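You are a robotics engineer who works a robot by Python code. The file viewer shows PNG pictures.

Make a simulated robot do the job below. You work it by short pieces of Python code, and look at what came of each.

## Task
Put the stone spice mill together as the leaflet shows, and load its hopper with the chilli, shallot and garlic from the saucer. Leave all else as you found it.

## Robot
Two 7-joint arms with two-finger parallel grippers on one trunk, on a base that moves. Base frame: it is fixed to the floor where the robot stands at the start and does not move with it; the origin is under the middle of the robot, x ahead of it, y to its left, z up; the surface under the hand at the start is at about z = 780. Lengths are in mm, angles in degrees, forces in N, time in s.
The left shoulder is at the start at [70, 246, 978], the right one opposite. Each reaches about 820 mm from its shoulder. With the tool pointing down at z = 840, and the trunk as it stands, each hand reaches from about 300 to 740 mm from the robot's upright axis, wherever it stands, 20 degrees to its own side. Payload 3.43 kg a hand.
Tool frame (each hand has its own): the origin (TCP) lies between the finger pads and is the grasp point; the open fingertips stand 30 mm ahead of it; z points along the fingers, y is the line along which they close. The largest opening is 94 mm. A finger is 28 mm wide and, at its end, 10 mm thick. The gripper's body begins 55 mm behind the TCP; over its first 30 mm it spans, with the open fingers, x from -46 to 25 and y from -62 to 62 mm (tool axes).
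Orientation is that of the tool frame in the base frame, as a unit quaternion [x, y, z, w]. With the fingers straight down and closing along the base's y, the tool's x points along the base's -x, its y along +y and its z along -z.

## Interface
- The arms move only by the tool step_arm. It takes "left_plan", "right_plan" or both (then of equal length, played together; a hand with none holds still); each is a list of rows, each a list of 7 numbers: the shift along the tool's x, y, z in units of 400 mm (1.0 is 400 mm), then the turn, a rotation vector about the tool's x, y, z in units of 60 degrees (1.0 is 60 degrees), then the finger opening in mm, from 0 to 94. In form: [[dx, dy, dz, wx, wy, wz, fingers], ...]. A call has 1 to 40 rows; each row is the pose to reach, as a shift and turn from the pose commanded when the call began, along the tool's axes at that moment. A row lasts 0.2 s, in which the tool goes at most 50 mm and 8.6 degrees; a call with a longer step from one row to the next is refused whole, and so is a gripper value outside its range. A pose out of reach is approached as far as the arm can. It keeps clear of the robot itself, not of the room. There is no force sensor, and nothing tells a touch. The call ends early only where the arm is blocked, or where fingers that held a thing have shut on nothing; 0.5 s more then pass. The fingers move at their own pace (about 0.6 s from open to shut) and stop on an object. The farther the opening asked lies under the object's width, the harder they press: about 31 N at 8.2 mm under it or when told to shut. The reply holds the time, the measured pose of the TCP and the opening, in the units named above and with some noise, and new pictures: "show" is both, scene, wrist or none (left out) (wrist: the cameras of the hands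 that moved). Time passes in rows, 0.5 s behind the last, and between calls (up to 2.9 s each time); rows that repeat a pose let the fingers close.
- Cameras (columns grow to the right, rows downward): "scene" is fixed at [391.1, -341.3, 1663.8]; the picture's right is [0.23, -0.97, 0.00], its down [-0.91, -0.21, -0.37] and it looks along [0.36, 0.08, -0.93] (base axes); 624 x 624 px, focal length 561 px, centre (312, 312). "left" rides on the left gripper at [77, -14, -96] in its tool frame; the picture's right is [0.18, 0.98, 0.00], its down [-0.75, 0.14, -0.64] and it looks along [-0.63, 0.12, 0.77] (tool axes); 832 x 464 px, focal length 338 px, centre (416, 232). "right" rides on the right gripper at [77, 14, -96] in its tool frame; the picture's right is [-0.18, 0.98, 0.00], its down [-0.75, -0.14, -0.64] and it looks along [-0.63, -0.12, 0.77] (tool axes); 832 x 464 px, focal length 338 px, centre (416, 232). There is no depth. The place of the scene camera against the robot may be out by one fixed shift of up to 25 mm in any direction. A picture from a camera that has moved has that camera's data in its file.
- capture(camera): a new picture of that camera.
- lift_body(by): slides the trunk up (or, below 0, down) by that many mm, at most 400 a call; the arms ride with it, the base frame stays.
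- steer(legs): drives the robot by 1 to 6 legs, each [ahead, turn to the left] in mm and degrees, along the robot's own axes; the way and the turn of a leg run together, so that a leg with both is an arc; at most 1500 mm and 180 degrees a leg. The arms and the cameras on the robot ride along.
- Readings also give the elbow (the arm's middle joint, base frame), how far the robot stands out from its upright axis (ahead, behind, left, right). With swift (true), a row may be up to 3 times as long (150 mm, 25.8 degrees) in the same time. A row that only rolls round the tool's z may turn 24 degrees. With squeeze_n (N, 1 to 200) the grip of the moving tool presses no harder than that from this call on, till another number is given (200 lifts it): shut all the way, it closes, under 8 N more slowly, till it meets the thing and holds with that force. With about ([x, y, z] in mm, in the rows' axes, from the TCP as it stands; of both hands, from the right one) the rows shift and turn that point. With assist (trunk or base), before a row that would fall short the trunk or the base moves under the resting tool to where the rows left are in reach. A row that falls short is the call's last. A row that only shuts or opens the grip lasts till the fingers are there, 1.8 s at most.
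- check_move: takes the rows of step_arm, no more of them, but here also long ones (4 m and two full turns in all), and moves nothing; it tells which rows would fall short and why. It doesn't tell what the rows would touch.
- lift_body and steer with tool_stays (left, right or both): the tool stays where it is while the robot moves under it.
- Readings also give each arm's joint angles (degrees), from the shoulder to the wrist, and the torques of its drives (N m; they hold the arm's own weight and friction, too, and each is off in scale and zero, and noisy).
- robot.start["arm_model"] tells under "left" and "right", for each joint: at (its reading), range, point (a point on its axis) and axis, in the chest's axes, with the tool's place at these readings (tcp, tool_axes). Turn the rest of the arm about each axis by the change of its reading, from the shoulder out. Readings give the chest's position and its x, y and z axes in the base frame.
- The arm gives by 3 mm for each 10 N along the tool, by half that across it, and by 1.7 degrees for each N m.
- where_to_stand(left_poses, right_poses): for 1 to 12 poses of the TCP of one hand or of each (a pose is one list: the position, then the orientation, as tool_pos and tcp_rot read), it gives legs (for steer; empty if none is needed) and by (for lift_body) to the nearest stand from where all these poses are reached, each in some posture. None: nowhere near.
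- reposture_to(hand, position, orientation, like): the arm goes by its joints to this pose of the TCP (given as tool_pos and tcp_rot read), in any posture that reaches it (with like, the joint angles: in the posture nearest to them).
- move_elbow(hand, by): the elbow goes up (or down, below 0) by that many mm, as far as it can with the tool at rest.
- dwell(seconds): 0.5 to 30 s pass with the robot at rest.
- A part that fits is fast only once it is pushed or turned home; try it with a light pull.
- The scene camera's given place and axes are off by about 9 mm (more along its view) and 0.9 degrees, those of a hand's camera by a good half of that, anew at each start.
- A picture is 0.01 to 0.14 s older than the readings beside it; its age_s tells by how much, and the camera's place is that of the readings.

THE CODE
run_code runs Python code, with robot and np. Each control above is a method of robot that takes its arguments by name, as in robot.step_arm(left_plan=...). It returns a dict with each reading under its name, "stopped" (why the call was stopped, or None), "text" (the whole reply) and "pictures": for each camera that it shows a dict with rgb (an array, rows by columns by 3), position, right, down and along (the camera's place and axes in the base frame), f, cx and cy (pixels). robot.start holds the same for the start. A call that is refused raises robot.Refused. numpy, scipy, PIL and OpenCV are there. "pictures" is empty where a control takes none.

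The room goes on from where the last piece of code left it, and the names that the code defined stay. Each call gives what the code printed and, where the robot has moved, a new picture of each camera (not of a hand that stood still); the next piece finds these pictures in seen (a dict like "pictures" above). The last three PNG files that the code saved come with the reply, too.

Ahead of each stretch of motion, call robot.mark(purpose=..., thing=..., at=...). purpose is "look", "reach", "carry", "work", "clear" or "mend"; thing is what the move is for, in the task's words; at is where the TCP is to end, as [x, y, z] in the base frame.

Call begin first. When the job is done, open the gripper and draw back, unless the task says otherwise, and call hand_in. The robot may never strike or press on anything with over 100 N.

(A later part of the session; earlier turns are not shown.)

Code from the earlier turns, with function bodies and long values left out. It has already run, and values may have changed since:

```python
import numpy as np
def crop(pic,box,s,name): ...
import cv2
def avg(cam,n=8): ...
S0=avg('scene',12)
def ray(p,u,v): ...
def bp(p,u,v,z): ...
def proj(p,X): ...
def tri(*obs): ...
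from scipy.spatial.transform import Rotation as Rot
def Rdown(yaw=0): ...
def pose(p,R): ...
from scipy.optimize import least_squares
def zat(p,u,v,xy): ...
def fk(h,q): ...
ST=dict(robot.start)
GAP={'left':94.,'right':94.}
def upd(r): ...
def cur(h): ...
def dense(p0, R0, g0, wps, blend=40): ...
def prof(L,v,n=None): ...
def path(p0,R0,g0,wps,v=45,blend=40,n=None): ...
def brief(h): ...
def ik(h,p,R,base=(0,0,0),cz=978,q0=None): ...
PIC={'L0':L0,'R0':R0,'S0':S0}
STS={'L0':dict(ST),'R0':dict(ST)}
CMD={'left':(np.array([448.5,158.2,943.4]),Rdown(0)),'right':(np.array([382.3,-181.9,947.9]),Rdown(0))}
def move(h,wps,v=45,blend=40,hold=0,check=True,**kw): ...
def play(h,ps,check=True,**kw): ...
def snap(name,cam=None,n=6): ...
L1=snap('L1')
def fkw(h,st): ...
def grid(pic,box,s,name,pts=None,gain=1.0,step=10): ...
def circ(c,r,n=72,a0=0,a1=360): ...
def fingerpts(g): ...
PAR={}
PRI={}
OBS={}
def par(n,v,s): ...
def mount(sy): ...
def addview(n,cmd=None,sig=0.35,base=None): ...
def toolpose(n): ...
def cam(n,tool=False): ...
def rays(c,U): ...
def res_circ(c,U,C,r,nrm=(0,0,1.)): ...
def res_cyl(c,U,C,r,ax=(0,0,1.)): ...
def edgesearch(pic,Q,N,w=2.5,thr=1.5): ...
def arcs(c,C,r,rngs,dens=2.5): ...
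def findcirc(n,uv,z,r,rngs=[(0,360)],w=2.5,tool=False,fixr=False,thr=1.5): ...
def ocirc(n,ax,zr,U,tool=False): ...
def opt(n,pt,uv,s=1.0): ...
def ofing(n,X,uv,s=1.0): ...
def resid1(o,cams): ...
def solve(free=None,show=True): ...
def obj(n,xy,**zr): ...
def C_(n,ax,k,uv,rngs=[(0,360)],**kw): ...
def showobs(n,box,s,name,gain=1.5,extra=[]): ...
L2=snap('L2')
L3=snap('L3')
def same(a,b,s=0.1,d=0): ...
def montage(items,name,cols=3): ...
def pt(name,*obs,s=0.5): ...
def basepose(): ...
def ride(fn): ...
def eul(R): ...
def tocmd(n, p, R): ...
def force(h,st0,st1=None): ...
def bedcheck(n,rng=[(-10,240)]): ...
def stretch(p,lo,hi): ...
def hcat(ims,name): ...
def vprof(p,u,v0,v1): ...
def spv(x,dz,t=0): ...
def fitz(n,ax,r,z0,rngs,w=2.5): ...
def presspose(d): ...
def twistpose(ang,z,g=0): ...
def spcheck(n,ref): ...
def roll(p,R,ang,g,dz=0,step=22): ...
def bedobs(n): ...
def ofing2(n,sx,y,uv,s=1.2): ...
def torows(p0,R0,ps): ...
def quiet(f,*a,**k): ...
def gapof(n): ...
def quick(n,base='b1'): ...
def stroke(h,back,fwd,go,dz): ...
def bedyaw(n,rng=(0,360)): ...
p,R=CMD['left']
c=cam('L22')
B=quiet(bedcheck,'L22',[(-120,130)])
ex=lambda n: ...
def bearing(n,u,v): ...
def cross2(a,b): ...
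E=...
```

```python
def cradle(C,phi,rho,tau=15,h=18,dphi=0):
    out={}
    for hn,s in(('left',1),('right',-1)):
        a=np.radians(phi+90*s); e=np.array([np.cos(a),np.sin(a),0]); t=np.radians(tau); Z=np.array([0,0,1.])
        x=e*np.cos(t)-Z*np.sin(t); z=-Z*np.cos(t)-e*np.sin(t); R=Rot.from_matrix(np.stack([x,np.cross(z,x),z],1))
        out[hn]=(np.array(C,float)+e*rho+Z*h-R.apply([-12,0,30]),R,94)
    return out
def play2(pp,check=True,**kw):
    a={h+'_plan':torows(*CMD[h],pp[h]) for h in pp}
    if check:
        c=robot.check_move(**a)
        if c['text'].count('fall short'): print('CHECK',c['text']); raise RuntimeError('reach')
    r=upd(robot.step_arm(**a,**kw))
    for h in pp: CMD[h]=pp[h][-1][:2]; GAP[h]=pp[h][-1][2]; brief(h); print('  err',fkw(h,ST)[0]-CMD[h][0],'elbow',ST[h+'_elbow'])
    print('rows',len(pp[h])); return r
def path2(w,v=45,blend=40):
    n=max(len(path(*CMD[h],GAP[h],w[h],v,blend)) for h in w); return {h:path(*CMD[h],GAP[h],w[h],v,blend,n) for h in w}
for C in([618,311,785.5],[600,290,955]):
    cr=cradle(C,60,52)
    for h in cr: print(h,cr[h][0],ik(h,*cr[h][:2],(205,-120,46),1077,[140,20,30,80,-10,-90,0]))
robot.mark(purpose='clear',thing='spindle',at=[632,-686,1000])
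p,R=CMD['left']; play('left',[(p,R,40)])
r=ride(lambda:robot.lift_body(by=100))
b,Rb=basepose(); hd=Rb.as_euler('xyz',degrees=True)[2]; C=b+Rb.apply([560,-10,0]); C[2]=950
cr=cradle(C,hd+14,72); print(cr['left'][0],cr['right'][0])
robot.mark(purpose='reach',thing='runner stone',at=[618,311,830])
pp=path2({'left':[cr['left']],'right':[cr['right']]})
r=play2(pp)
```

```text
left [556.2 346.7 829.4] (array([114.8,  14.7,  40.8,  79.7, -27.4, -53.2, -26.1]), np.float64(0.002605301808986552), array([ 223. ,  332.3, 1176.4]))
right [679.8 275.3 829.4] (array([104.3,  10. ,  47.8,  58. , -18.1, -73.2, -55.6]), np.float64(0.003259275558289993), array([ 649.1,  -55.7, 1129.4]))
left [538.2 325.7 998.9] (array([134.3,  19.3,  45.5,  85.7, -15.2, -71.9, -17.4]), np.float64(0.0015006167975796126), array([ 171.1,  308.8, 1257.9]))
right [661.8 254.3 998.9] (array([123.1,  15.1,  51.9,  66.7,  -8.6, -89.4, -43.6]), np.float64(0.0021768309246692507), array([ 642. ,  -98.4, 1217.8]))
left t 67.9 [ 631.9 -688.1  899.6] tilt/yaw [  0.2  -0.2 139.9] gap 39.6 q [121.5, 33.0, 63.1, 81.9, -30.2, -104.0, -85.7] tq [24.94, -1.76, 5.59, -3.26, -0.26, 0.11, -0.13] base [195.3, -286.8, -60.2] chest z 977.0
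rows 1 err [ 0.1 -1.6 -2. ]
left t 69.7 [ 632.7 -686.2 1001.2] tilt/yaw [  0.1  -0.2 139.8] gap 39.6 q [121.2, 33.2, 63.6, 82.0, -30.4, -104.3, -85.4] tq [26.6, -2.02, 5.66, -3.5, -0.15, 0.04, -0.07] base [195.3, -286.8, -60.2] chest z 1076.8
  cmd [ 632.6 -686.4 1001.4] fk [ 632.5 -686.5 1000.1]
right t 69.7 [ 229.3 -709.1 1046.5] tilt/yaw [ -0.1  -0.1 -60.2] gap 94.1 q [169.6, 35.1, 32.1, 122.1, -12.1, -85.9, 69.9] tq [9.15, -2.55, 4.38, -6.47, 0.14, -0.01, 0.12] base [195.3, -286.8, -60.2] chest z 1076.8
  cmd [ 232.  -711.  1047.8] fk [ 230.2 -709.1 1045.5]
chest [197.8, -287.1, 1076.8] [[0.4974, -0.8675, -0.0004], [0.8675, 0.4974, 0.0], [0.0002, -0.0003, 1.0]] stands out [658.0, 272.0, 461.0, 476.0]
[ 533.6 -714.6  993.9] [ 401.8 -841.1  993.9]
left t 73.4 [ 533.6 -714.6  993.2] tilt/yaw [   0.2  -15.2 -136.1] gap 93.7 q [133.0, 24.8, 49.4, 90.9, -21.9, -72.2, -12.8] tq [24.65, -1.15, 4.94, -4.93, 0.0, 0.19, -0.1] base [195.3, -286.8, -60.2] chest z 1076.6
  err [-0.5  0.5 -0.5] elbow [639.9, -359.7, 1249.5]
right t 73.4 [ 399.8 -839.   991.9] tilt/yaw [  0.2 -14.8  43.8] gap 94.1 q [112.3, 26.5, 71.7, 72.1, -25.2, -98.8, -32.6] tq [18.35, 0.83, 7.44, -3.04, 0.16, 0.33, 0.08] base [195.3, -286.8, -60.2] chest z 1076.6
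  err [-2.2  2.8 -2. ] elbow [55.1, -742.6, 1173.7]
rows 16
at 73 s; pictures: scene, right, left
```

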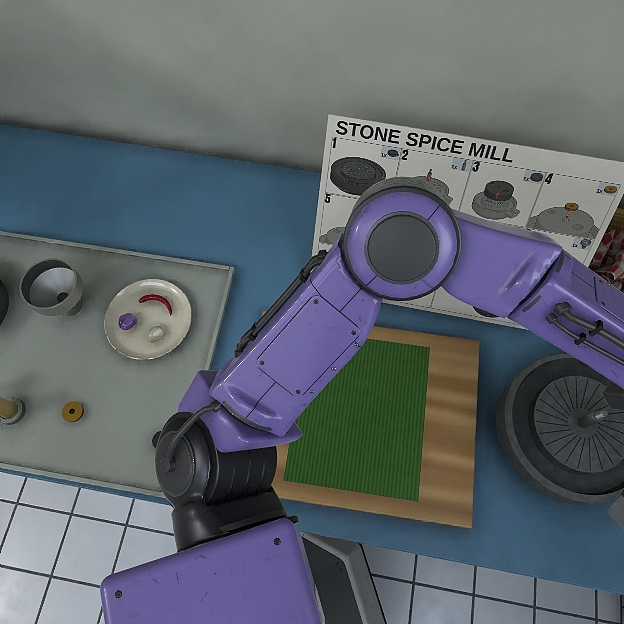

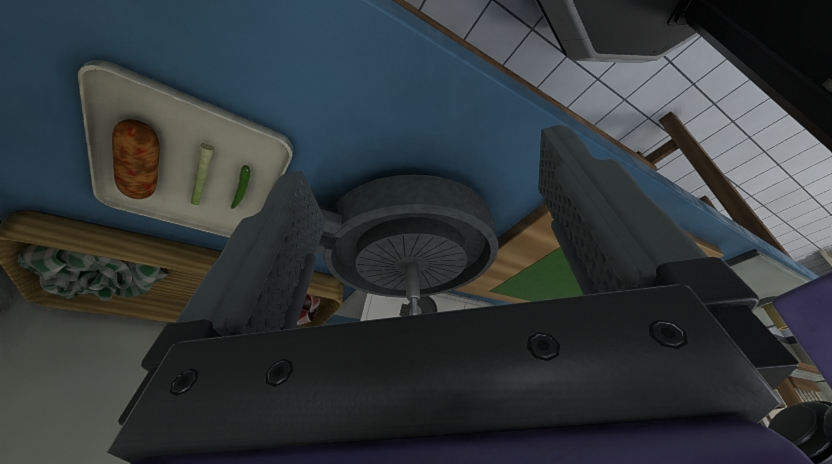

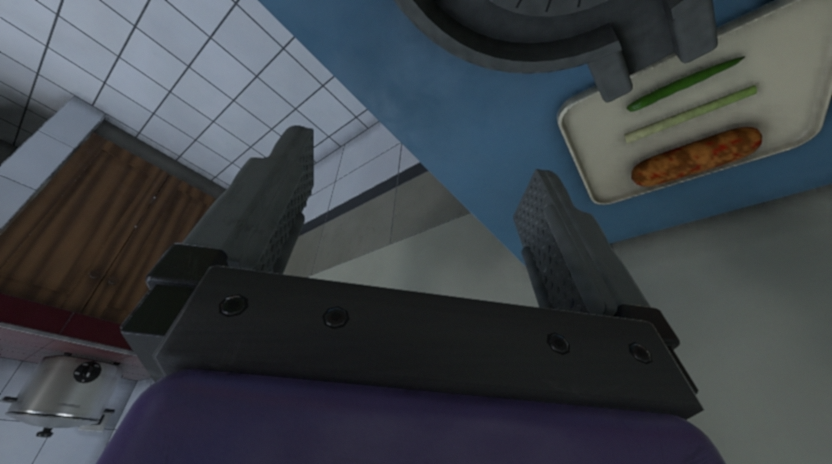

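```python
quick('R5'); quick('L24')
def simlegs(b,legs,n=1):
    x,y,h=b; out=[]
    for d,t in legs:
        for i in range(n):
            dd,tt=d/n,np.radians(t/n); ch=dd*np.sinc(tt/2/np.pi); a=np.radians(h)+tt/2; x+=ch*np.cos(a); y+=ch*np.sin(a); h+=t/n; out.append((x,y,h))
    return np.array(out)
def twoarc(goal,f=0.5):
    b=ST['robot x, y, heading']; T=goal[2]-b[2]
    s=least_squares(lambda v:simlegs(b,[[v[0],T*f],[v[1],T*(1-f)]])[-1,:2]-goal[:2],[0,0]); return [[round(float(s.x[0]),1),round(T*f,1)],[round(float(s.x[1]),1),round(T*(1-f),1)]]
def resync(*hs):
    for h in hs or CMD:
        a,R=fkw(h,ST); t,Rt=cur(h); CMD[h]=((a*3+t)/4,Rot.concatenate([R,Rt,CMD[h][1],CMD[h][1]]).mean())
legs=twoarc(np.array([205,-120,46.])); print(legs,simlegs(ST['robot x, y, heading'],legs,3))
r=ride(lambda:robot.steer(legs=legs)); resync()
par('b2',[0,0,0],[4,4,.4]); quick('L25','b2'); quick('R6','b2')
```

```text
[[-199.7, np.float64(53.1)], [187.0, np.float64(53.1)]] [[ 153.9 -235.   -42.5]
 [  98.7 -198.3  -24.8]
 [  34.9 -180.1   -7.1]
 [  97.  -178.2   10.6]
 [ 155.5 -157.5   28.3]
 [ 205.  -120.    46. ]]
left t 78.7 [526.4 319.  993.7] tilt/yaw [  0.1 -15.3 -30.1] gap 93.7 q [132.9, 24.8, 49.4, 90.8, -21.7, -72.1, -13.1] tq [24.48, -1.12, 4.63, -4.75, -0.16, 0.3, -0.08] base [204.6, -124.3, 45.8] chest z 1077.1
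  cmd [527.3 320.5 994.4] fk [527.5 319.8 993.8]
right t 78.7 [682.8 226.2 993.2] tilt/yaw [  0.1 -15.1 149.8] gap 94.1 q [112.4, 26.5, 71.5, 72.1, -25.0, -98.4, -32.9] tq [17.89, 0.55, 7.62, -2.98, 0.22, 0.32, 0.07] base [204.6, -124.3, 45.8] chest z 1077.1
  cmd [685.5 229.  994.4] fk [683.  226.7 992.6]
chest [209.6, -120.9, 1077.1] [[0.6955, 0.7185, 0.0002], [-0.7185, 0.6955, 0.0004], [0.0001, -0.0004, 1.0]] stands out [649.0, 272.0, 426.0, 428.0]
at 79 s; pictures: scene, right, left
```

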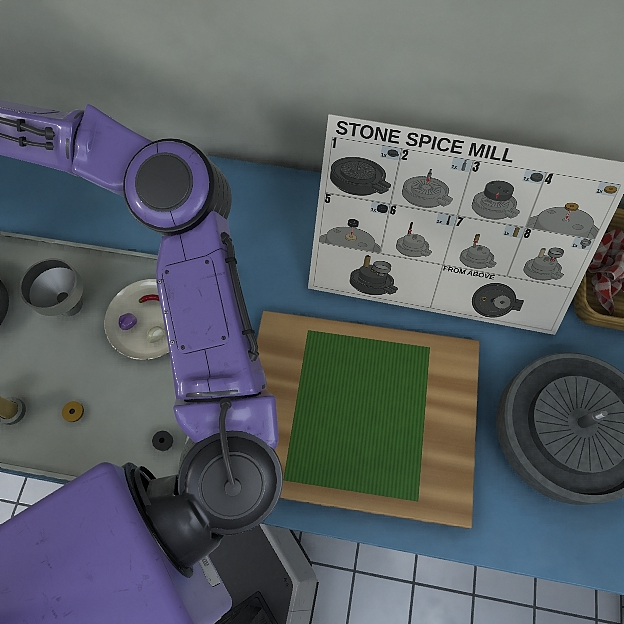

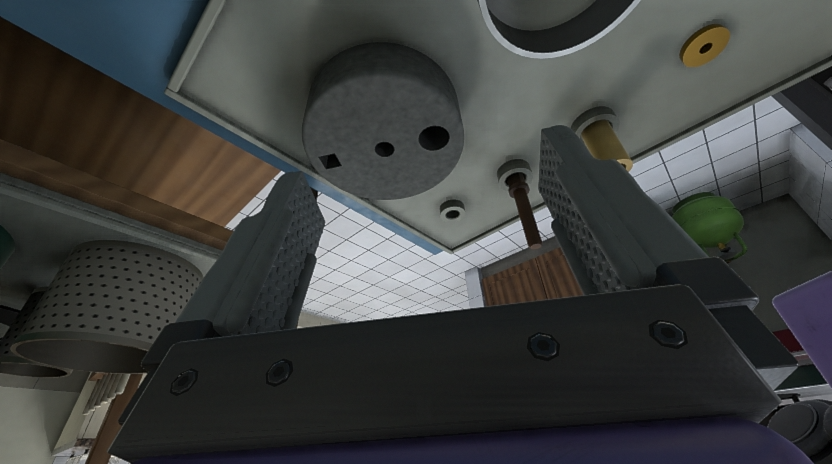

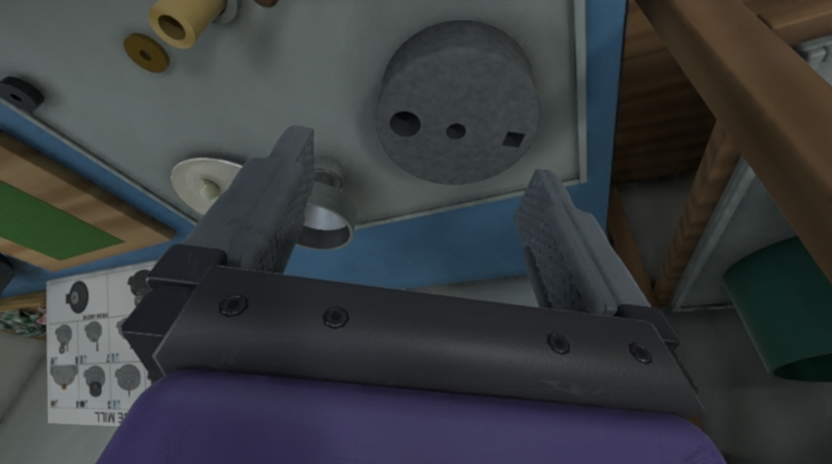

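```python
Q=lambda *a,**k: quiet(C_,*a,**k)
for n,f,c in[('L25',(405,123.5),(456,131)),('R6',(434,138),(384.5,149))]:
    C_(n,'fh','t',f);C_(n,'ru','t',c)
C_('R6','wa','i',(706,47.5));C_('L25','wa','i',(145,56));C_('L25','slt','i',(172,28))
solve(free=['b2','vL25','vR6'],show=['b2','v'])
C_('L25','ru','b',None,[(100,220)]);C_('R6','ru','b',None,[(-100,10)]);C_('R6','ho','ti',None,[(110,200)]);C_('R6','sph','i',None,[(-100,40)]);C_('R6','pgh','i',None,[(-80,50)])
C_('R5','bed','f',None,[(150,300)],w=3)
solve(show=['m','b1','b2','vL25','vR6','vR5','ru','wa','nu','ho','bed'])
E['L25']=[(830,20),(830,265)]
print([round(float(np.degrees(np.arctan2(*bearing('L25',*e)[1][::-1]))),1) for e in [(742,2),(830,83),(640,8),(830,265)]],cam('L25')['position'])
hcat([grid(PIC['R6'],(480,145,560,255),8,None,None,2),grid(PIC['R6'],(665,10,745,85),8,None,None,1.5)],'a.png')
```

```text
L25 circ [598.86, 271.43, 13.03] z 830.3937004018029 n 34 / 34 rms 0.08
L25 circ [618.85, 310.67, 8.33] z 830.388381650016 n 24 / 24 rms 0.09
R6 circ [597.75, 271.63, 13.12] z 830.3937004018029 n 34 / 34 rms 0.07
R6 circ [617.81, 310.89, 8.4] z 830.388381650016 n 24 / 24 rms 0.06
R6 circ [493.02, 68.71, 4.25] z 792.7876005746589 n 24 / 24 rms 0.08
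L25 circ [492.38, 69.88, 4.11] z 792.7876005746589 n 22 / 24 rms 0.17
L25 circ [472.33, 163.62, 7.5] z 849.78307219578 n 31 / 31 rms 0.09
b2 [-2.39, 2.47, -0.29] +- [0.39, 0.39, 0.04]
vL25 [-0.29, 0.05, 0.31, -0.12, 0.14, 0.1] +- [0.27, 0.27, 0.14, 0.03, 0.04, 0.04]
vR6 [0.27, -0.03, -0.03, -0.11, 0.06, -0.11] +- [0.27, 0.27, 0.19, 0.04, 0.04, 0.04]
bad []
L25 circ [617.78, 311.08, 69.8] z 786.8716312394807 n 53 / 53 rms 0.1
R6 circ [617.99, 311.01, 70.0] z 786.8716312394807 n 47 / 48 rms 0.11
R6 circ [662.22, 143.1, 40.83] z 871.9644359426255 n 40 / 40 rms 0.07
R6 circ [463.27, 343.76, 8.98] z 797.9675178445646 n 9 / 9 rms 0.08
R6 circ [466.99, 254.0, 12.13] z 800.0714629943635 n 8 / 8 rms 0.1
R5 circ [632.76, -687.04, 69.99] z 846.819406946061 n 44 / 44 rms 0.1
mL [1.34, -2.54, -2.42, -0.69, -0.23, -0.49] +- [0.31, 0.22, 0.88, 0.06, 0.06, 0.05]
mR [-2.74, -2.99, 5.3, -0.1, -0.12, 0.09] +- [0.41, 0.35, 0.84, 0.07, 0.07, 0.06]
mS [0.75, 3.12, -0.06, 0.57, 0.19, 0.54] +- [2.63, 2.15, 1.74, 0.17, 0.12, 0.07]
ru [617.66, 310.86] +- [0.35, 0.3]
ru_t [831.04, 8.3] +- [0.86, 0.05]
ru_b [787.58, 69.84] +- [0.88, 0.12]
ru_o [829.19, 69.3] +- [1.01, 0.34]
wa [491.33, 69.18] +- [0.32, 0.28]
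wa_o [792.05, 15.99] +- [0.87, 0.1]
wa_i [792.12, 4.24] +- [0.87, 0.04]
nu [478.28, -84.79] +- [0.4, 0.47]
nu_o [798.0, 16.0] +- [30.0, 10.0]
nu_i [802.28, 3.92] +- [0.95, 0.05]
mat1 [461.92, -277.88, 798.51] +- [0.88, 0.74, 1.57]
mat2 [476.48, -478.17, 798.47] +- [0.9, 1.23, 1.3]
bed [632.08, -687.5] +- [1.03, 1.23]
bed_f [847.31, 70.21] +- [0.98, 0.15]
bed_ro [842.43, 110.0] +- [0.98, 10.0]
bed_ri [842.43, 99.99] +- [0.97, 0.21]
b1 [0.39, -0.95, -0.02] +- [1.92, 2.2, 0.25]
bed_p [863.48, 2.97] +- [1.06, 0.07]
bed_pb [847.31, 3.8] +- [0.98, 10.0]
ho [662.44, 143.52] +- [0.37, 0.31]
ho_t [868.0, 43.0] +- [30.0, 10.0]
ho_ti [872.05, 40.77] +- [0.85, 0.14]
ho_m [846.1, 40.69] +- [1.01, 0.35]
vR5 [0.12, -0.16, 0.12, -0.01, -0.02, -0.02] +- [0.32, 0.31, 0.32, 0.05, 0.05, 0.05]
b2 [-1.07, 0.35, -0.04] +- [0.62, 0.58, 0.06]
vL25 [-0.04, 0.01, 0.04, -0.0, 0.03, -0.01] +- [0.32, 0.3, 0.21, 0.04, 0.04, 0.05]
vR6 [0.03, -0.01, -0.02, -0.02, 0.0, 0.01] +- [0.32, 0.3, 0.29, 0.05, 0.05, 0.05]
bad [(('L0', 'wa_o', 'c'), 4.1)]
[43.9, 43.9, 33.0, 33.7] [ 430.2  356.3 1068. ]
at 79 s; pictures: a.png
```

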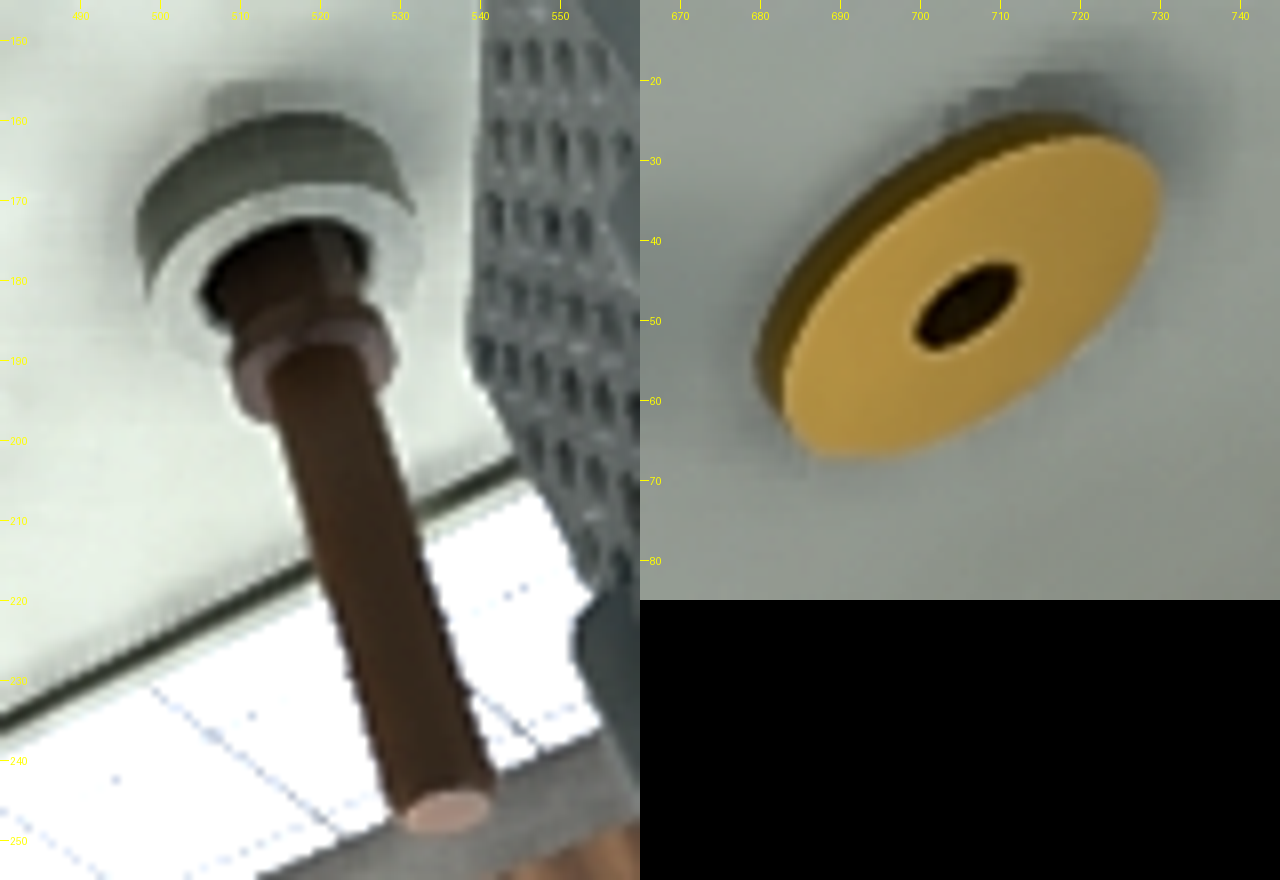

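```python
OFF={'left':CMD['left'][0]-toolpose('L25')[0],'right':CMD['right'][0]-toolpose('R6')[0]}; print(OFF)
def crc(C,phi,rho,**k):
    cr=cradle(C,phi,rho,**k); return {h:(cr[h][0]+OFF[h],cr[h][1],94) for h in cr}
RC=np.r_[PAR['ru'],786]
w=[crc(RC+[0,0,75],60,66),crc(RC,60,62)]
robot.mark(purpose='reach',thing='runner stone',at=w[-1]['right'][0].round(1).tolist())
pp=path2({h:[x[h] for x in w] for h in CMD},v=35)
r=play2(pp); quick('L26','b2'); quick('R7','b2')
def stonefit(n,z0=None,C0=None,rng=None,w=4):
    # bottom edge of the runner, fixed radius
    c=cam(n); y=eul(toolpose(n)[1])[2]; rng=rng or [(y+150,y+210)]; C0=np.array(C0,float); rr=69.84
    for it in range(3):
        U=edgesearch(c,*arcs(c,C0,rr,rng),w if it==0 else 1.5,1.0)
        s=least_squares(lambda x:res_circ(c,U,np.r_[x,C0[2]],rr),C0[:2],loss='soft_l1',f_scale=.3); C0=np.r_[s.x,C0[2]]
    return C0,U
for n in('L26','R7'):
    C0,U=stonefit(n,C0=np.r_[PAR['ru'],787.6]); a,Ra=toolpose(n); print(n,C0,len(U),'corners dist',[np.linalg.norm((a+Ra.apply([-12,s*47,30])-C0)[:2]).round(1) for s in(-1,1)])
```

```text
{'left': array([ 0.8, -0.1, -0.1]), 'right': array([0.6, 0.1, 0.2])}
left t 80.7 [549.2 352.2 830.3] tilt/yaw [  0.1 -15.3 -30.1] gap 93.7 q [113.3, 19.9, 44.7, 82.2, -33.7, -55.0, -23.0] tq [27.17, -0.75, 4.49, -3.6, -0.19, 0.32, -0.11] base [204.6, -124.4, 45.8] chest z 1074.9
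  err [ 0.1  1.1 -1.9] elbow [208.3, 344.7, 1166.4]
right t 80.7 [688.8 270.5 830.1] tilt/yaw [  0.3 -15.2 149.9] gap 94.1 q [94.6, 16.6, 69.0, 58.0, -36.9, -83.1, -45.6] tq [19.68, 1.11, 6.76, -2.32, 0.17, 0.31, 0.03] base [204.6, -124.4, 45.8] chest z 1074.9
  err [ 0.3  1.  -0.6] elbow [672.7, -76.4, 1089.5]
rows 8
L26 [615.6 312.8 787.6] 26 corners dist [np.float64(75.4), np.float64(76.0)]
R7 [619.  311.5 787.6] 26 corners dist [np.float64(76.7), np.float64(76.9)]
at 81 s; pictures: scene, right, left
```

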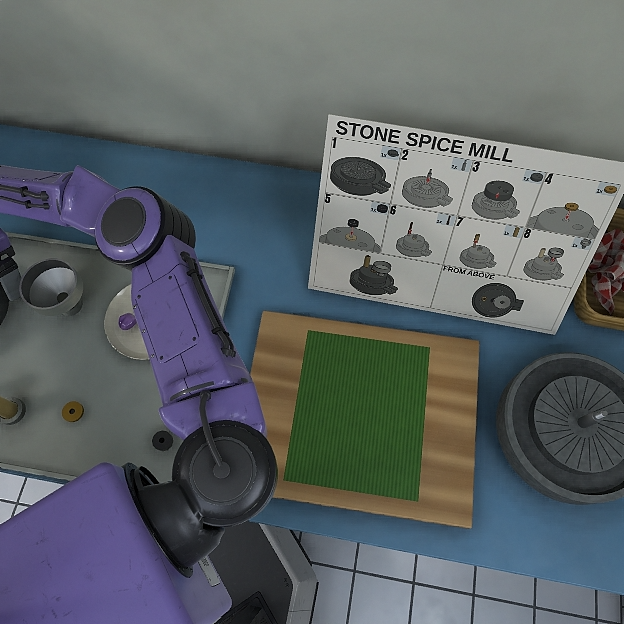

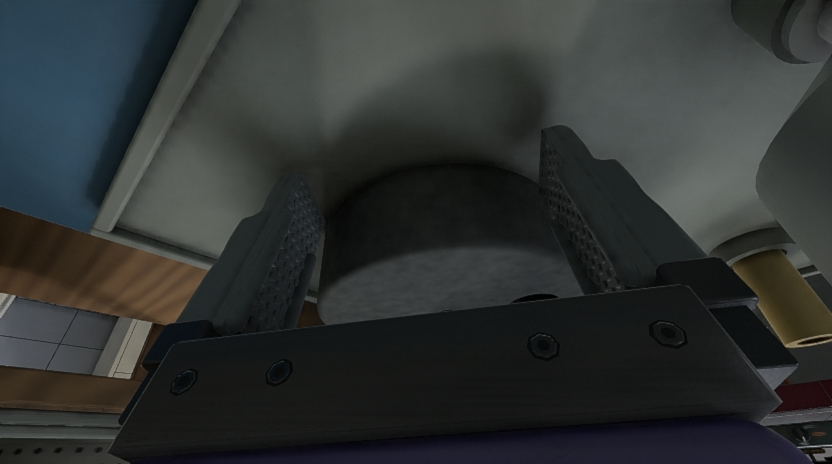

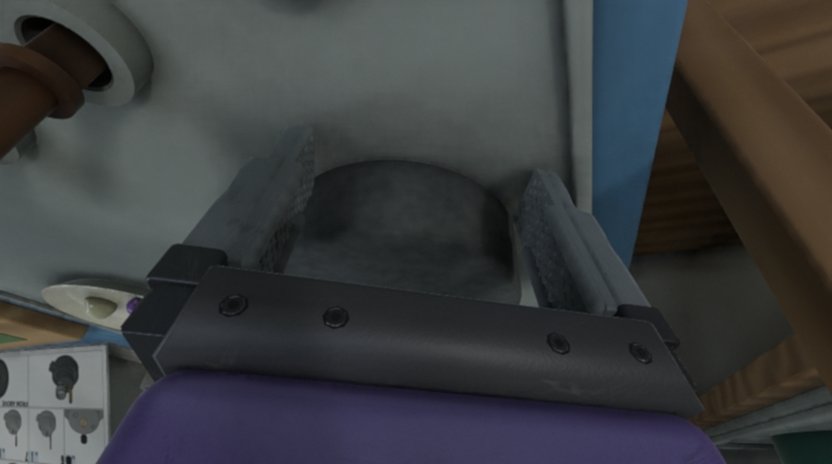

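```python
def seq2(ws): return {h:[x[h] for x in ws] for h in CMD}
robot.mark(purpose='reach',thing='runner stone',at=crc(RC,60,52)['right'][0].round(1).tolist())
r=play2(seq2([crc(RC+[0,0,1],60,rho) for rho in(57,52,48,45,43)])); quick('L27','b2'); quick('R8','b2')
for h,n in(('left','L26'),('right','R7')): print(h,force(h,STS[n]))
for n in('L27','R8'):
    C0,U=stonefit(n,C0=np.r_[PAR['ru'],787.6]); a,Ra=toolpose(n); print(n,C0,len(U),'corners dist',[np.linalg.norm((a+Ra.apply([-12,s*47,30])-C0)[:2]).round(1) for s in(-1,1)])
```

```text
left t 82.0 [555.7 347.9 830.9] tilt/yaw [ -0.1 -14.1 -30.2] gap 94.1 q [113.0, 17.3, 44.8, 79.8, -32.5, -56.9, -22.0] tq [28.38, -9.12, 11.86, -2.54, 3.1, 3.44, -0.04] base [204.5, -124.4, 45.8] chest z 1076.0
  err [-7.6  6.2  0.5] elbow [220.7, 340.4, 1167.2]
right t 82.0 [680.7 275.6 831.5] tilt/yaw [  0.2 -13.6 150.1] gap 94.1 q [95.2, 15.0, 68.0, 58.0, -37.3, -83.1, -44.2] tq [19.5, -11.66, 13.64, 3.66, 3.65, 3.55, 0.33] base [204.5, -124.4, 45.8] chest z 1076.0
  err [ 8.5 -5.  -0.3] elbow [670.4, -70.1, 1089.6]
rows 5
left (array([-17.7,   9.8,   0.2]), [1.49, -0.25, 0.09])
right (array([ 18.4, -15.9,  -0.7]), [0.21, 0.12, 0.25])
L27 [617.6 311.5 787.6] 26 corners dist [np.float64(70.3), np.float64(70.9)]
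R8 [617.9 309.4 787.6] 26 corners dist [np.float64(71.1), np.float64(69.6)]
at 82 s; pictures: scene, right, left
```

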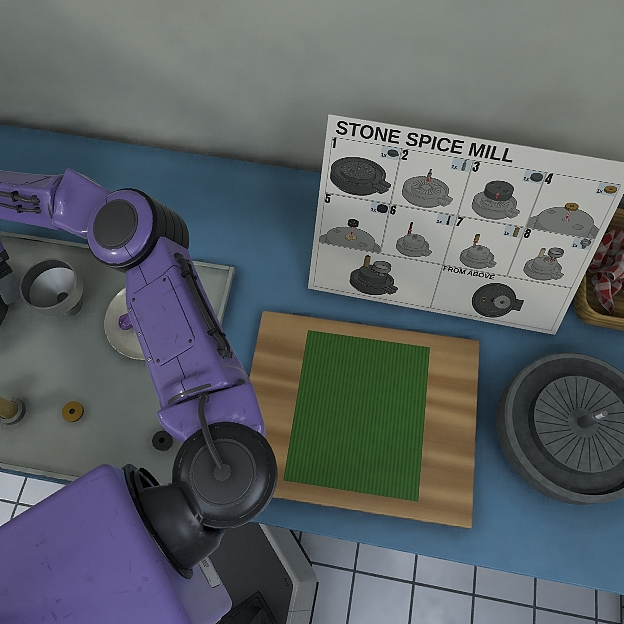

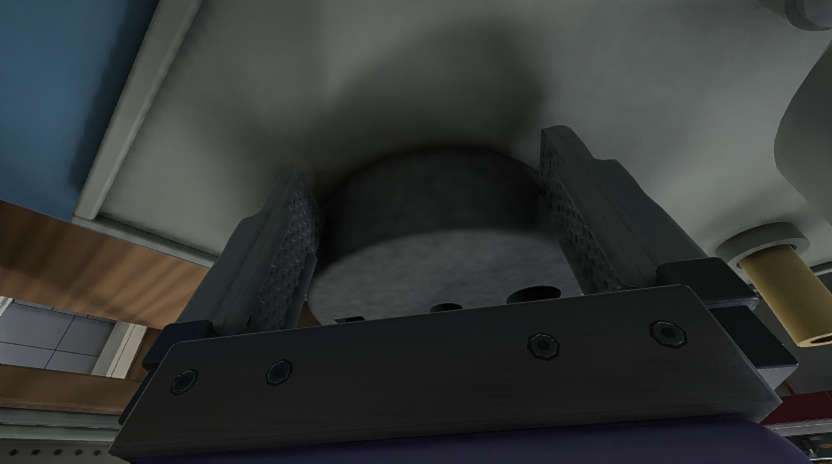

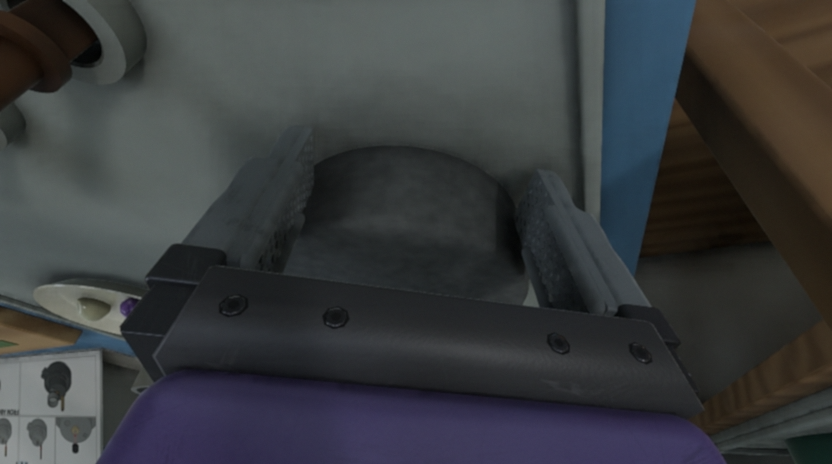

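```python
robot.mark(purpose='carry',thing='runner stone',at=[632,-687,891])
RHO=39.5
r=play2(seq2([crc(RC+[0,0,z],60,rho) for z,rho in[(1,41),(1.5,RHO),(4,RHO),(10,RHO),(18,RHO),(26,RHO),(30,RHO)]])); quick('L28','b2'); quick('R9','b2')
for h,n in(('left','L26'),('right','R7')): print(h,force(h,STS[n]))
hcat([grid(PIC[n],(280,120,600,330),2.4,None,None,2,20) for n in('R8','R9')],'a.png')
hcat([grid(PIC[n],(260,120,580,330),2.4,None,None,2,20) for n in('L27','L28')],'b.png')
```

```text
left t 83.9 [559.5 347.8 851.7] tilt/yaw [ -0.2 -12.5 -30.2] gap 94.2 q [115.7, 16.7, 44.9, 79.7, -30.1, -60.5, -20.6] tq [36.27, -9.61, 16.4, -4.72, 4.55, 4.6, -0.02] base [204.4, -124.5, 45.8] chest z 1075.6
  err [-9.1  9.4 -7.9] elbow [216.2, 340.1, 1177.0]
right t 83.9 [681.4 275.5 854.7] tilt/yaw [  0.3 -12.5 150. ] gap 94.2 q [98.4, 14.8, 67.5, 58.9, -35.4, -85.7, -42.0] tq [22.85, -15.72, 18.86, 5.6, 5.74, 4.96, 0.24] base [204.4, -124.5, 45.8] chest z 1075.6
  err [11.3 -4.2 -5.7] elbow [667.0, -70.8, 1106.1]
rows 7
left (array([-18.5,  12.1, -13.8]), [2.09, -0.01, 0.03])
right (array([ 26.8, -19.3,  -8.6]), [0.02, -0.12, 0.19])
at 84 s; pictures: scene, right, left, a.png, b.png
```

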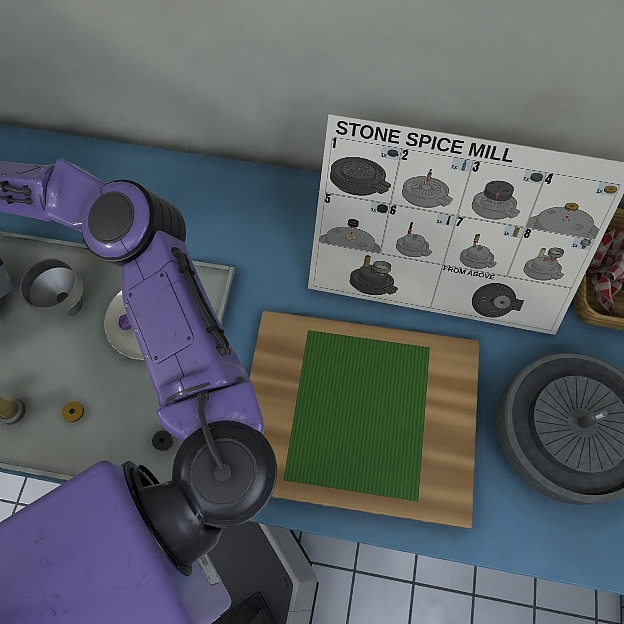

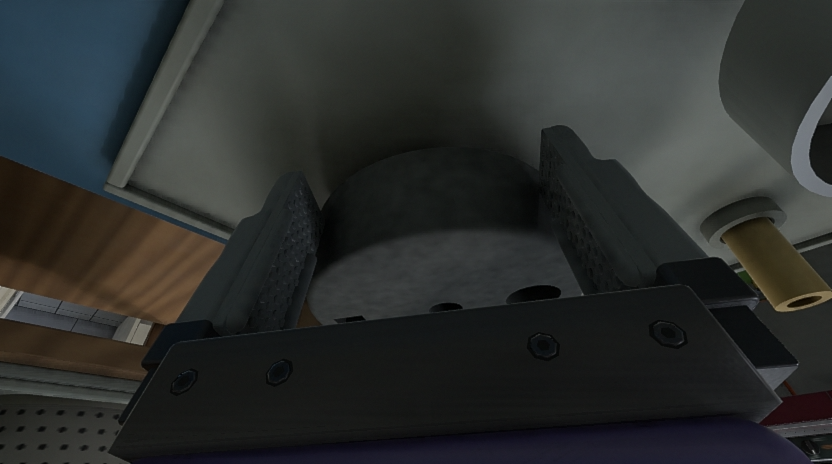

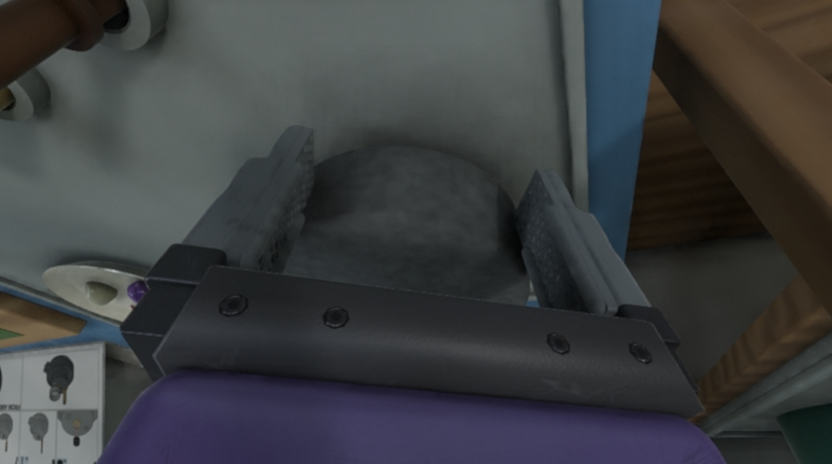

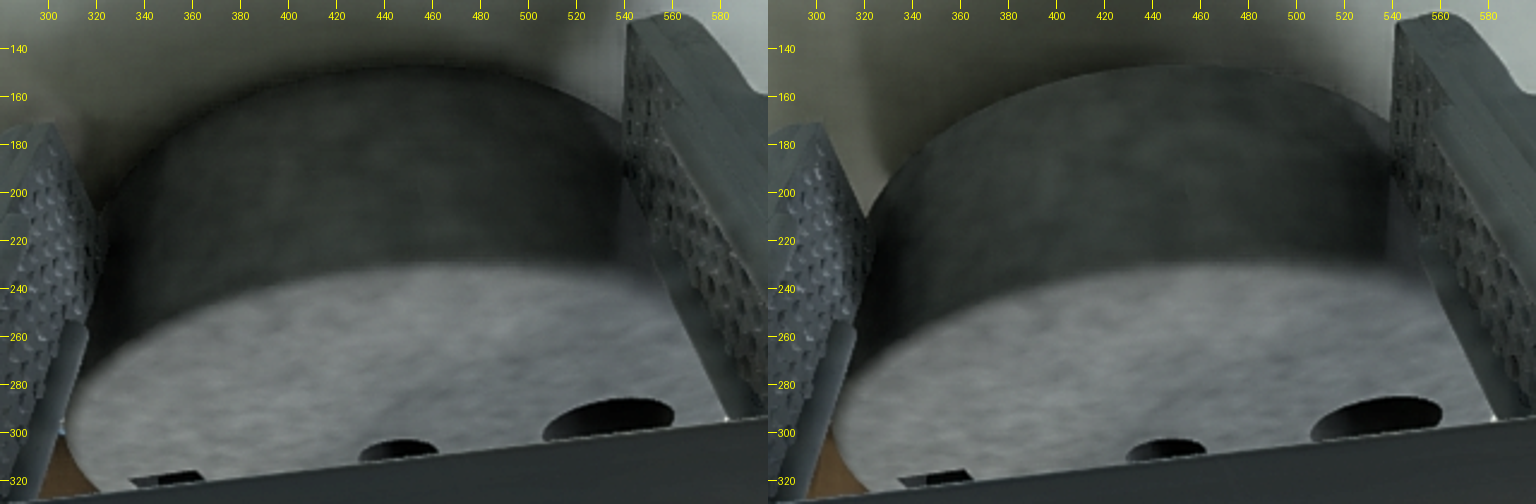

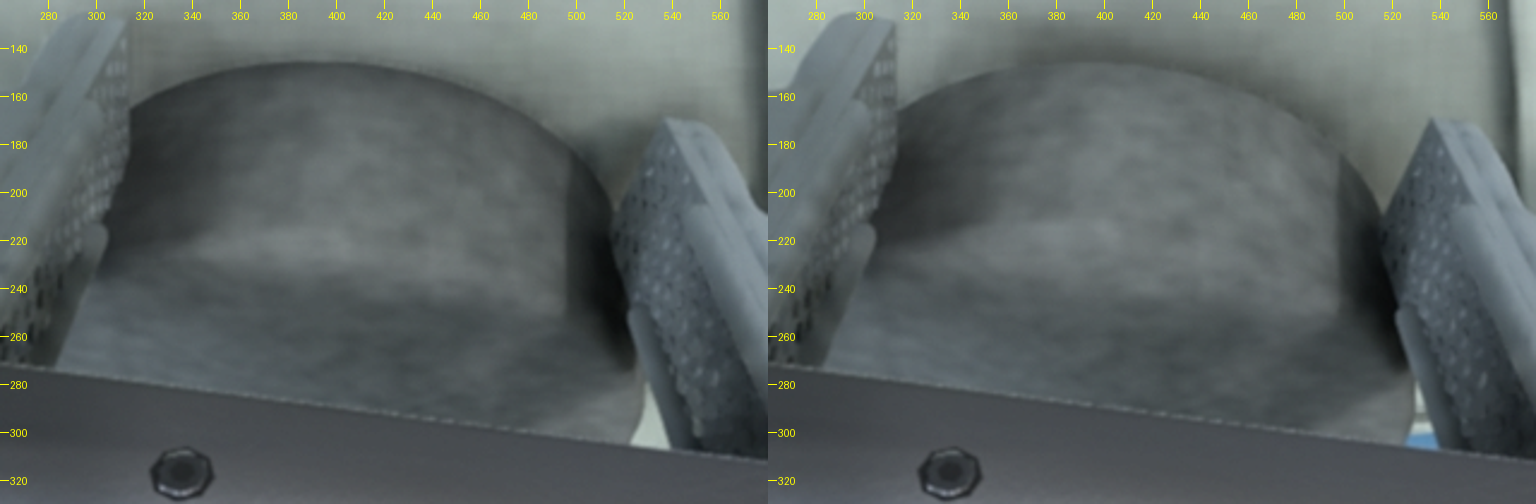

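```python
def ride2(fn,dz=0):
    b0=ST['robot x, y, heading']; r=upd(fn()); b1=ST['robot x, y, heading']; D=Rot.from_euler('z',b1[2]-b0[2],degrees=True)
    for h in CMD:
        CMD[h]=(np.r_[b1[:2],dz]+D.apply(CMD[h][0]-np.r_[b0[:2],0]),D*CMD[h][1]); brief(h); print('  err',fkw(h,ST)[0]-CMD[h][0])
    return r
r=ride2(lambda:robot.steer(legs=[[0,-1]]))
if ST['left_joint torques'][5]>3.8 and ST['right_joint torques'][5]>3.8:
    r=ride2(lambda:robot.lift_body(by=145),145)
```

```text
left t 85.0 [567.3 342.1 852.3] tilt/yaw [ -0.3 -12.7 -31.3] gap 94.2 q [115.7, 16.6, 45.0, 79.7, -30.1, -60.5, -20.6] tq [36.35, -8.95, 16.49, -4.91, 4.51, 4.56, -0.03] base [209.3, -121.2, 45.0] chest z 1075.6
  err [-12.2   4.3  -7.6]
right t 85.0 [688.  266.6 854.5] tilt/yaw [  0.4 -12.4 148.9] gap 94.2 q [98.5, 15.0, 67.4, 59.1, -35.4, -85.6, -41.9] tq [21.69, -16.25, 18.6, 5.61, 5.77, 4.91, 0.27] base [209.3, -121.2, 45.0] chest z 1075.6
  err [ 8.  -9.7 -5.5]
left t 87.4 [568.  342.5 994.7] tilt/yaw [ -0.  -12.7 -31.2] gap 94.2 q [115.8, 16.4, 44.7, 79.7, -29.9, -60.3, -20.8] tq [37.29, -8.61, 16.59, -4.8, 4.61, 4.47, -0.03] base [209.3, -121.2, 45.0] chest z 1219.6
  err [-11.2   4.9  -9.6]
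right t 87.4 [689.7 267.6 998.5] tilt/yaw [  0.3 -12.4 149. ] gap 94.2 q [98.4, 15.1, 67.8, 59.1, -35.7, -85.9, -41.7] tq [22.18, -15.94, 19.2, 5.58, 5.91, 4.83, 0.29] base [209.3, -121.2, 45.0] chest z 1219.6
  err [ 9.6 -9.  -5.9]
at 87 s; pictures: scene, right, left
```

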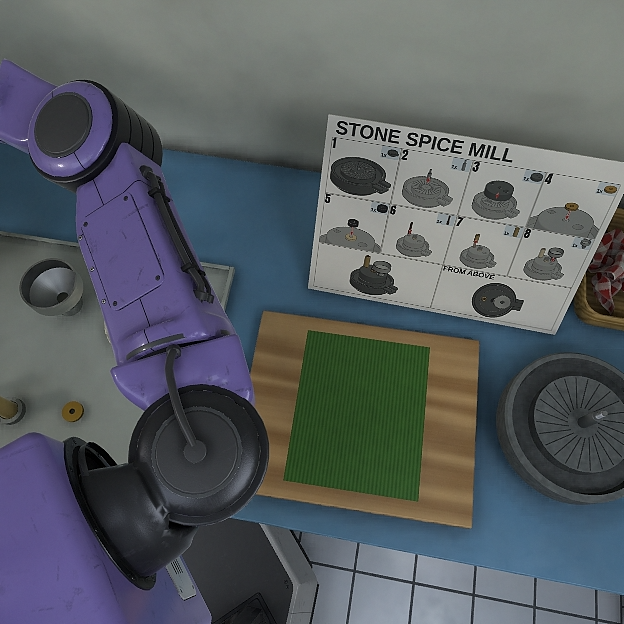

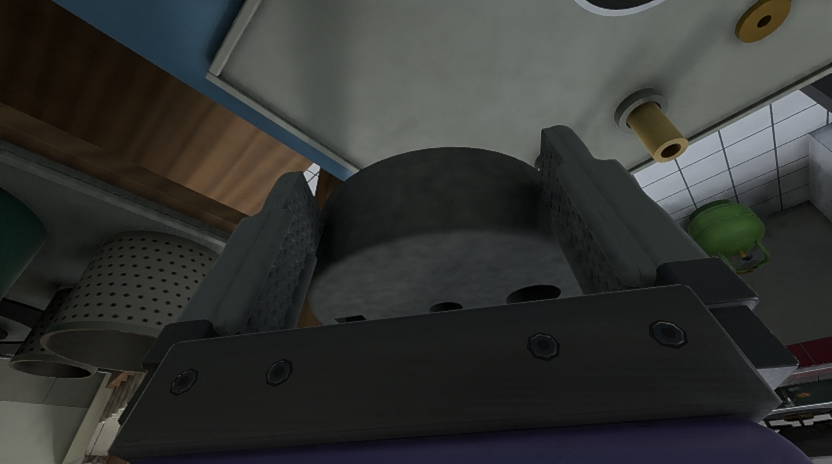

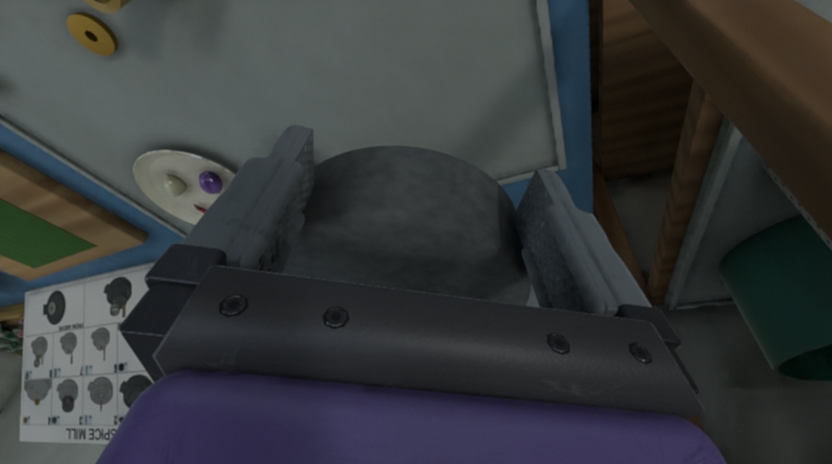

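```python
def chest(st):
    C=np.array(st['chest axes']).T; return np.array(st['chest position'],float),Rot.from_euler('z',np.arctan2(C[1,0],C[0,0]))
def base3():
    b,R=chest(ST); return [b[0],b[1],R.as_euler('xyz',degrees=True)[2]]
def twoarc(goal,f=0.5):
    b=base3(); T=goal[2]-b[2]
    s=least_squares(lambda v:simlegs(b,[[v[0],T*f],[v[1],T*(1-f)]])[-1,:2]-goal[:2],[0,0]); return [[round(float(s.x[0]),1),round(float(T*f),1)],[round(float(s.x[1]),1),round(float(T*(1-f)),1)]]
print('leaflet top',tri((cam('S0'),328,114),(cam('L25'),48,423)),ST['stands out'])
b,Rb=chest(ST); mid=Rb.inv().apply((fkw('left',ST)[0]+fkw('right',ST)[0])/2-b); print(mid)
goal=np.r_[PAR['bed']-Rot.from_euler('z',-44,degrees=True).apply(mid)[:2],-44]; legs=twoarc(goal); print(goal,legs)
r=ride(lambda:robot.steer(legs=legs))
par('b3',[0,0,0],[2,2,.2]); quick('L29','b3'); quick('R10','b3'); S29=snap('S29')
```

```text
leaflet top (array([ 802.9, -276.5, 1095.8]), [np.float64(67.36657758880375), np.float64(67.36657758880395)]) [686.0, 272.0, 387.0, 374.0]
[ 595.4    5.1 -222.4]
[ 200.2 -277.6  -44. ] [[-222.8, -44.5], [209.7, -44.5]]
left t 100.1 [ 666.5 -633.2  997.5] tilt/yaw [  -0.3  -12.7 -120.3] gap 94.2 q [115.9, 16.3, 44.7, 79.5, -29.6, -60.7, -20.8] tq [36.67, -9.05, 16.47, -5.14, 4.67, 4.42, -0.07] base [198.0, -280.4, -44.2] chest z 1219.6
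  cmd [ 662.1 -642.3 1004.8] fk [ 667.2 -631.1  996.5]
right t 100.1 [ 593.9 -754.3  999.2] tilt/yaw [  0.4 -12.4  59.9] gap 94.2 q [98.4, 15.0, 67.7, 59.0, -35.5, -85.9, -41.7] tq [21.63, -16.73, 19.02, 5.14, 5.85, 4.83, 0.13] base [198.0, -280.4, -44.2] chest z 1219.6
  cmd [ 603.8 -744.3 1005. ] fk [ 595.2 -753.5  998.8]
chest [199.4, -282.2, 1219.6] [[0.7187, -0.6953, -0.0028], [0.6953, 0.7187, 0.0003], [0.0017, -0.0022, 1.0]] stands out [686.0, 272.0, 385.0, 374.0]
at 100 s; pictures: scene, right, left
```

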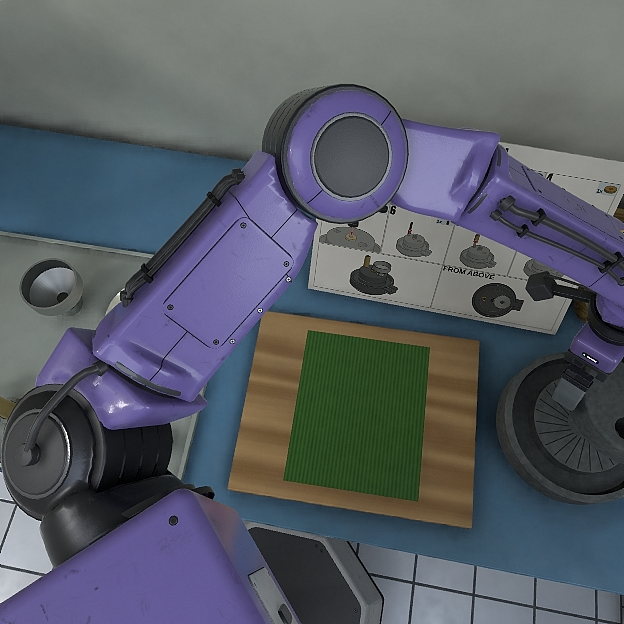

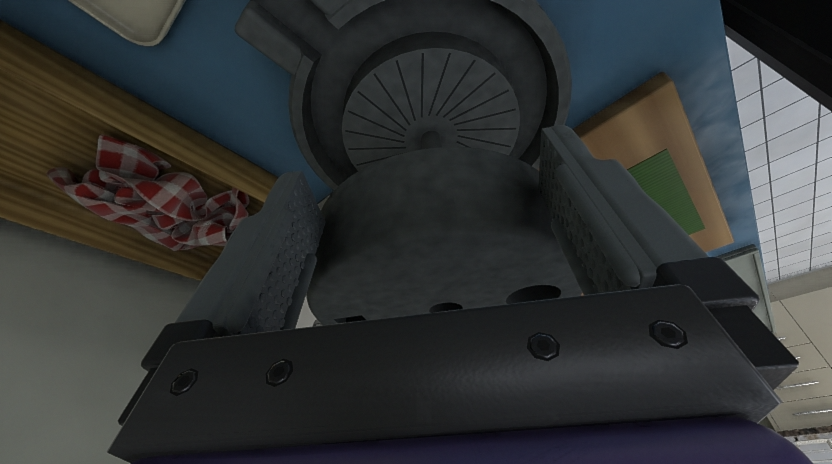

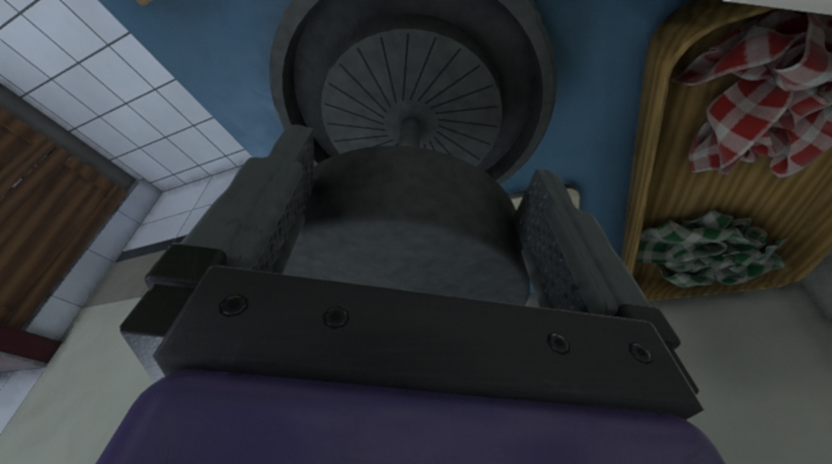

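```python
import matplotlib.path as mpath
def unmasked(n,U,polys):
    m=np.ones(len(U),bool)
    for P_ in polys: m&=~np.array([cv2.pointPolygonTest(np.float32(P_),(float(u),float(v)),True)>-4 for u,v in U])
    return m
OCC={'L':[[(0,464),(120,325),(160,245),(200,215),(245,157),(268,157),(288,124),(315,126),(315,162),(350,148),(400,144),(450,153),(490,175),(515,205),(536,168),(558,171),(650,305),(832,464)]],
     'R':[[(0,464),(140,360),(240,215),(262,212),(283,172),(303,169),(320,205),(345,178),(390,156),(450,146),(500,151),(539,170),(540,127),(565,124),(595,158),(618,158),(832,400),(832,464)]]}
def visranges(n,C,r,polys):
    t=np.arange(0,360,2.); U=proj(cam(n),circ(C,r,180)); m=unmasked(n,U,polys)&(U[:,0]>4)&(U[:,0]<828)&(U[:,1]>4); out=[]; s=None
    for a,k in zip(list(t)+[360],list(m)+[False]):
        if k and s is None: s=a
        if not k and s is not None:
            if a-2-s>=6: out.append((s,a-2))
            s=None
    return out
def regbed(n,polys,keys=('f','ri')):
    PRI['v'+n]=(np.zeros(6),np.array([1.5]*3+[.12]*3))
    for w in(4,1.8):
        for k in keys:
            z,rr=PAR['bed_'+k]; rg=visranges(n,np.r_[PAR['bed'],z],rr,polys)
            if rg:
                c=cam(n); U=edgesearch(c,*arcs(c,np.r_[PAR['bed'],z],rr,rg),w,1.2)
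                if len(U)>4: ocirc(n,'bed','bed_'+k,U)
        quiet(solve,free=['v'+n])
    print(n,'reg',PAR['v'+n].round(2).tolist(),[(k,len(OBS[(n,'bed_'+k,'c')][2]),round(float(np.linalg.norm(resid1(OBS[(n,'bed_'+k,'c')],{}))),1)) for k in keys if (n,'bed_'+k,'c') in OBS])
def corners(nl,nr): return np.array([toolpose(n)[0]+toolpose(n)[1].apply([-12,s*47,30]) for n in(nl,nr) for s in(-1,1)])
K0=corners('L27','R8'); print(K0)
def stonepose(nl,nr):
    K=corners(nl,nr); Rk,_=Rot.align_vectors(K-K.mean(0),K0-K0.mean(0)); C=K.mean(0)+Rk.apply(np.r_[PAR['ru'],787.58]-K0.mean(0)); nrm=Rk.apply([0,0,1])
    print('by corners',(C-np.r_[PAR['bed'],PAR['bed_f'][0]]).round(2).tolist(),'tilt',np.degrees(nrm[:2]).round(2).tolist(),'yaw',Rk.as_euler('xyz',degrees=True)[2].round(1))
    Us={}
    for n in(nl,nr):
        y=eul(toolpose(n)[1])[2]; rg=[(y+(130 if n[0]=='L' else 147),y+(213 if n[0]=='L' else 230))]; Us[n]=stonefit(n,C0=C,rng=rg)[1]
    s=least_squares(lambda x:np.concatenate([res_circ(cam(n),Us[n],x,69.84,nrm) for n in Us]),C,loss='soft_l1',f_scale=.3)
    print('by edges',(s.x-np.r_[PAR['bed'],PAR['bed_f'][0]]).round(2).tolist(),'rms',np.sqrt(np.mean(s.fun**2)).round(2),[len(u) for u in Us.values()])
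    hcat([showobs(n,(240,0,620,240),2,None,2,[Us[n]]) for n in(nl,nr)],'a.png')
    return s.x,nrm,C
regbed('L29',OCC['L']); regbed('R10',OCC['R']); Cs,nrm,Cc=stonepose('L29','R10')
```

```text
Traceback (most recent call last):
  File "code48", line 2, in <module>
    import matplotlib.path as mpath
ModuleNotFoundError: No module named 'matplotlib'
at 100 s; pictures: none, as the robot has not moved
```

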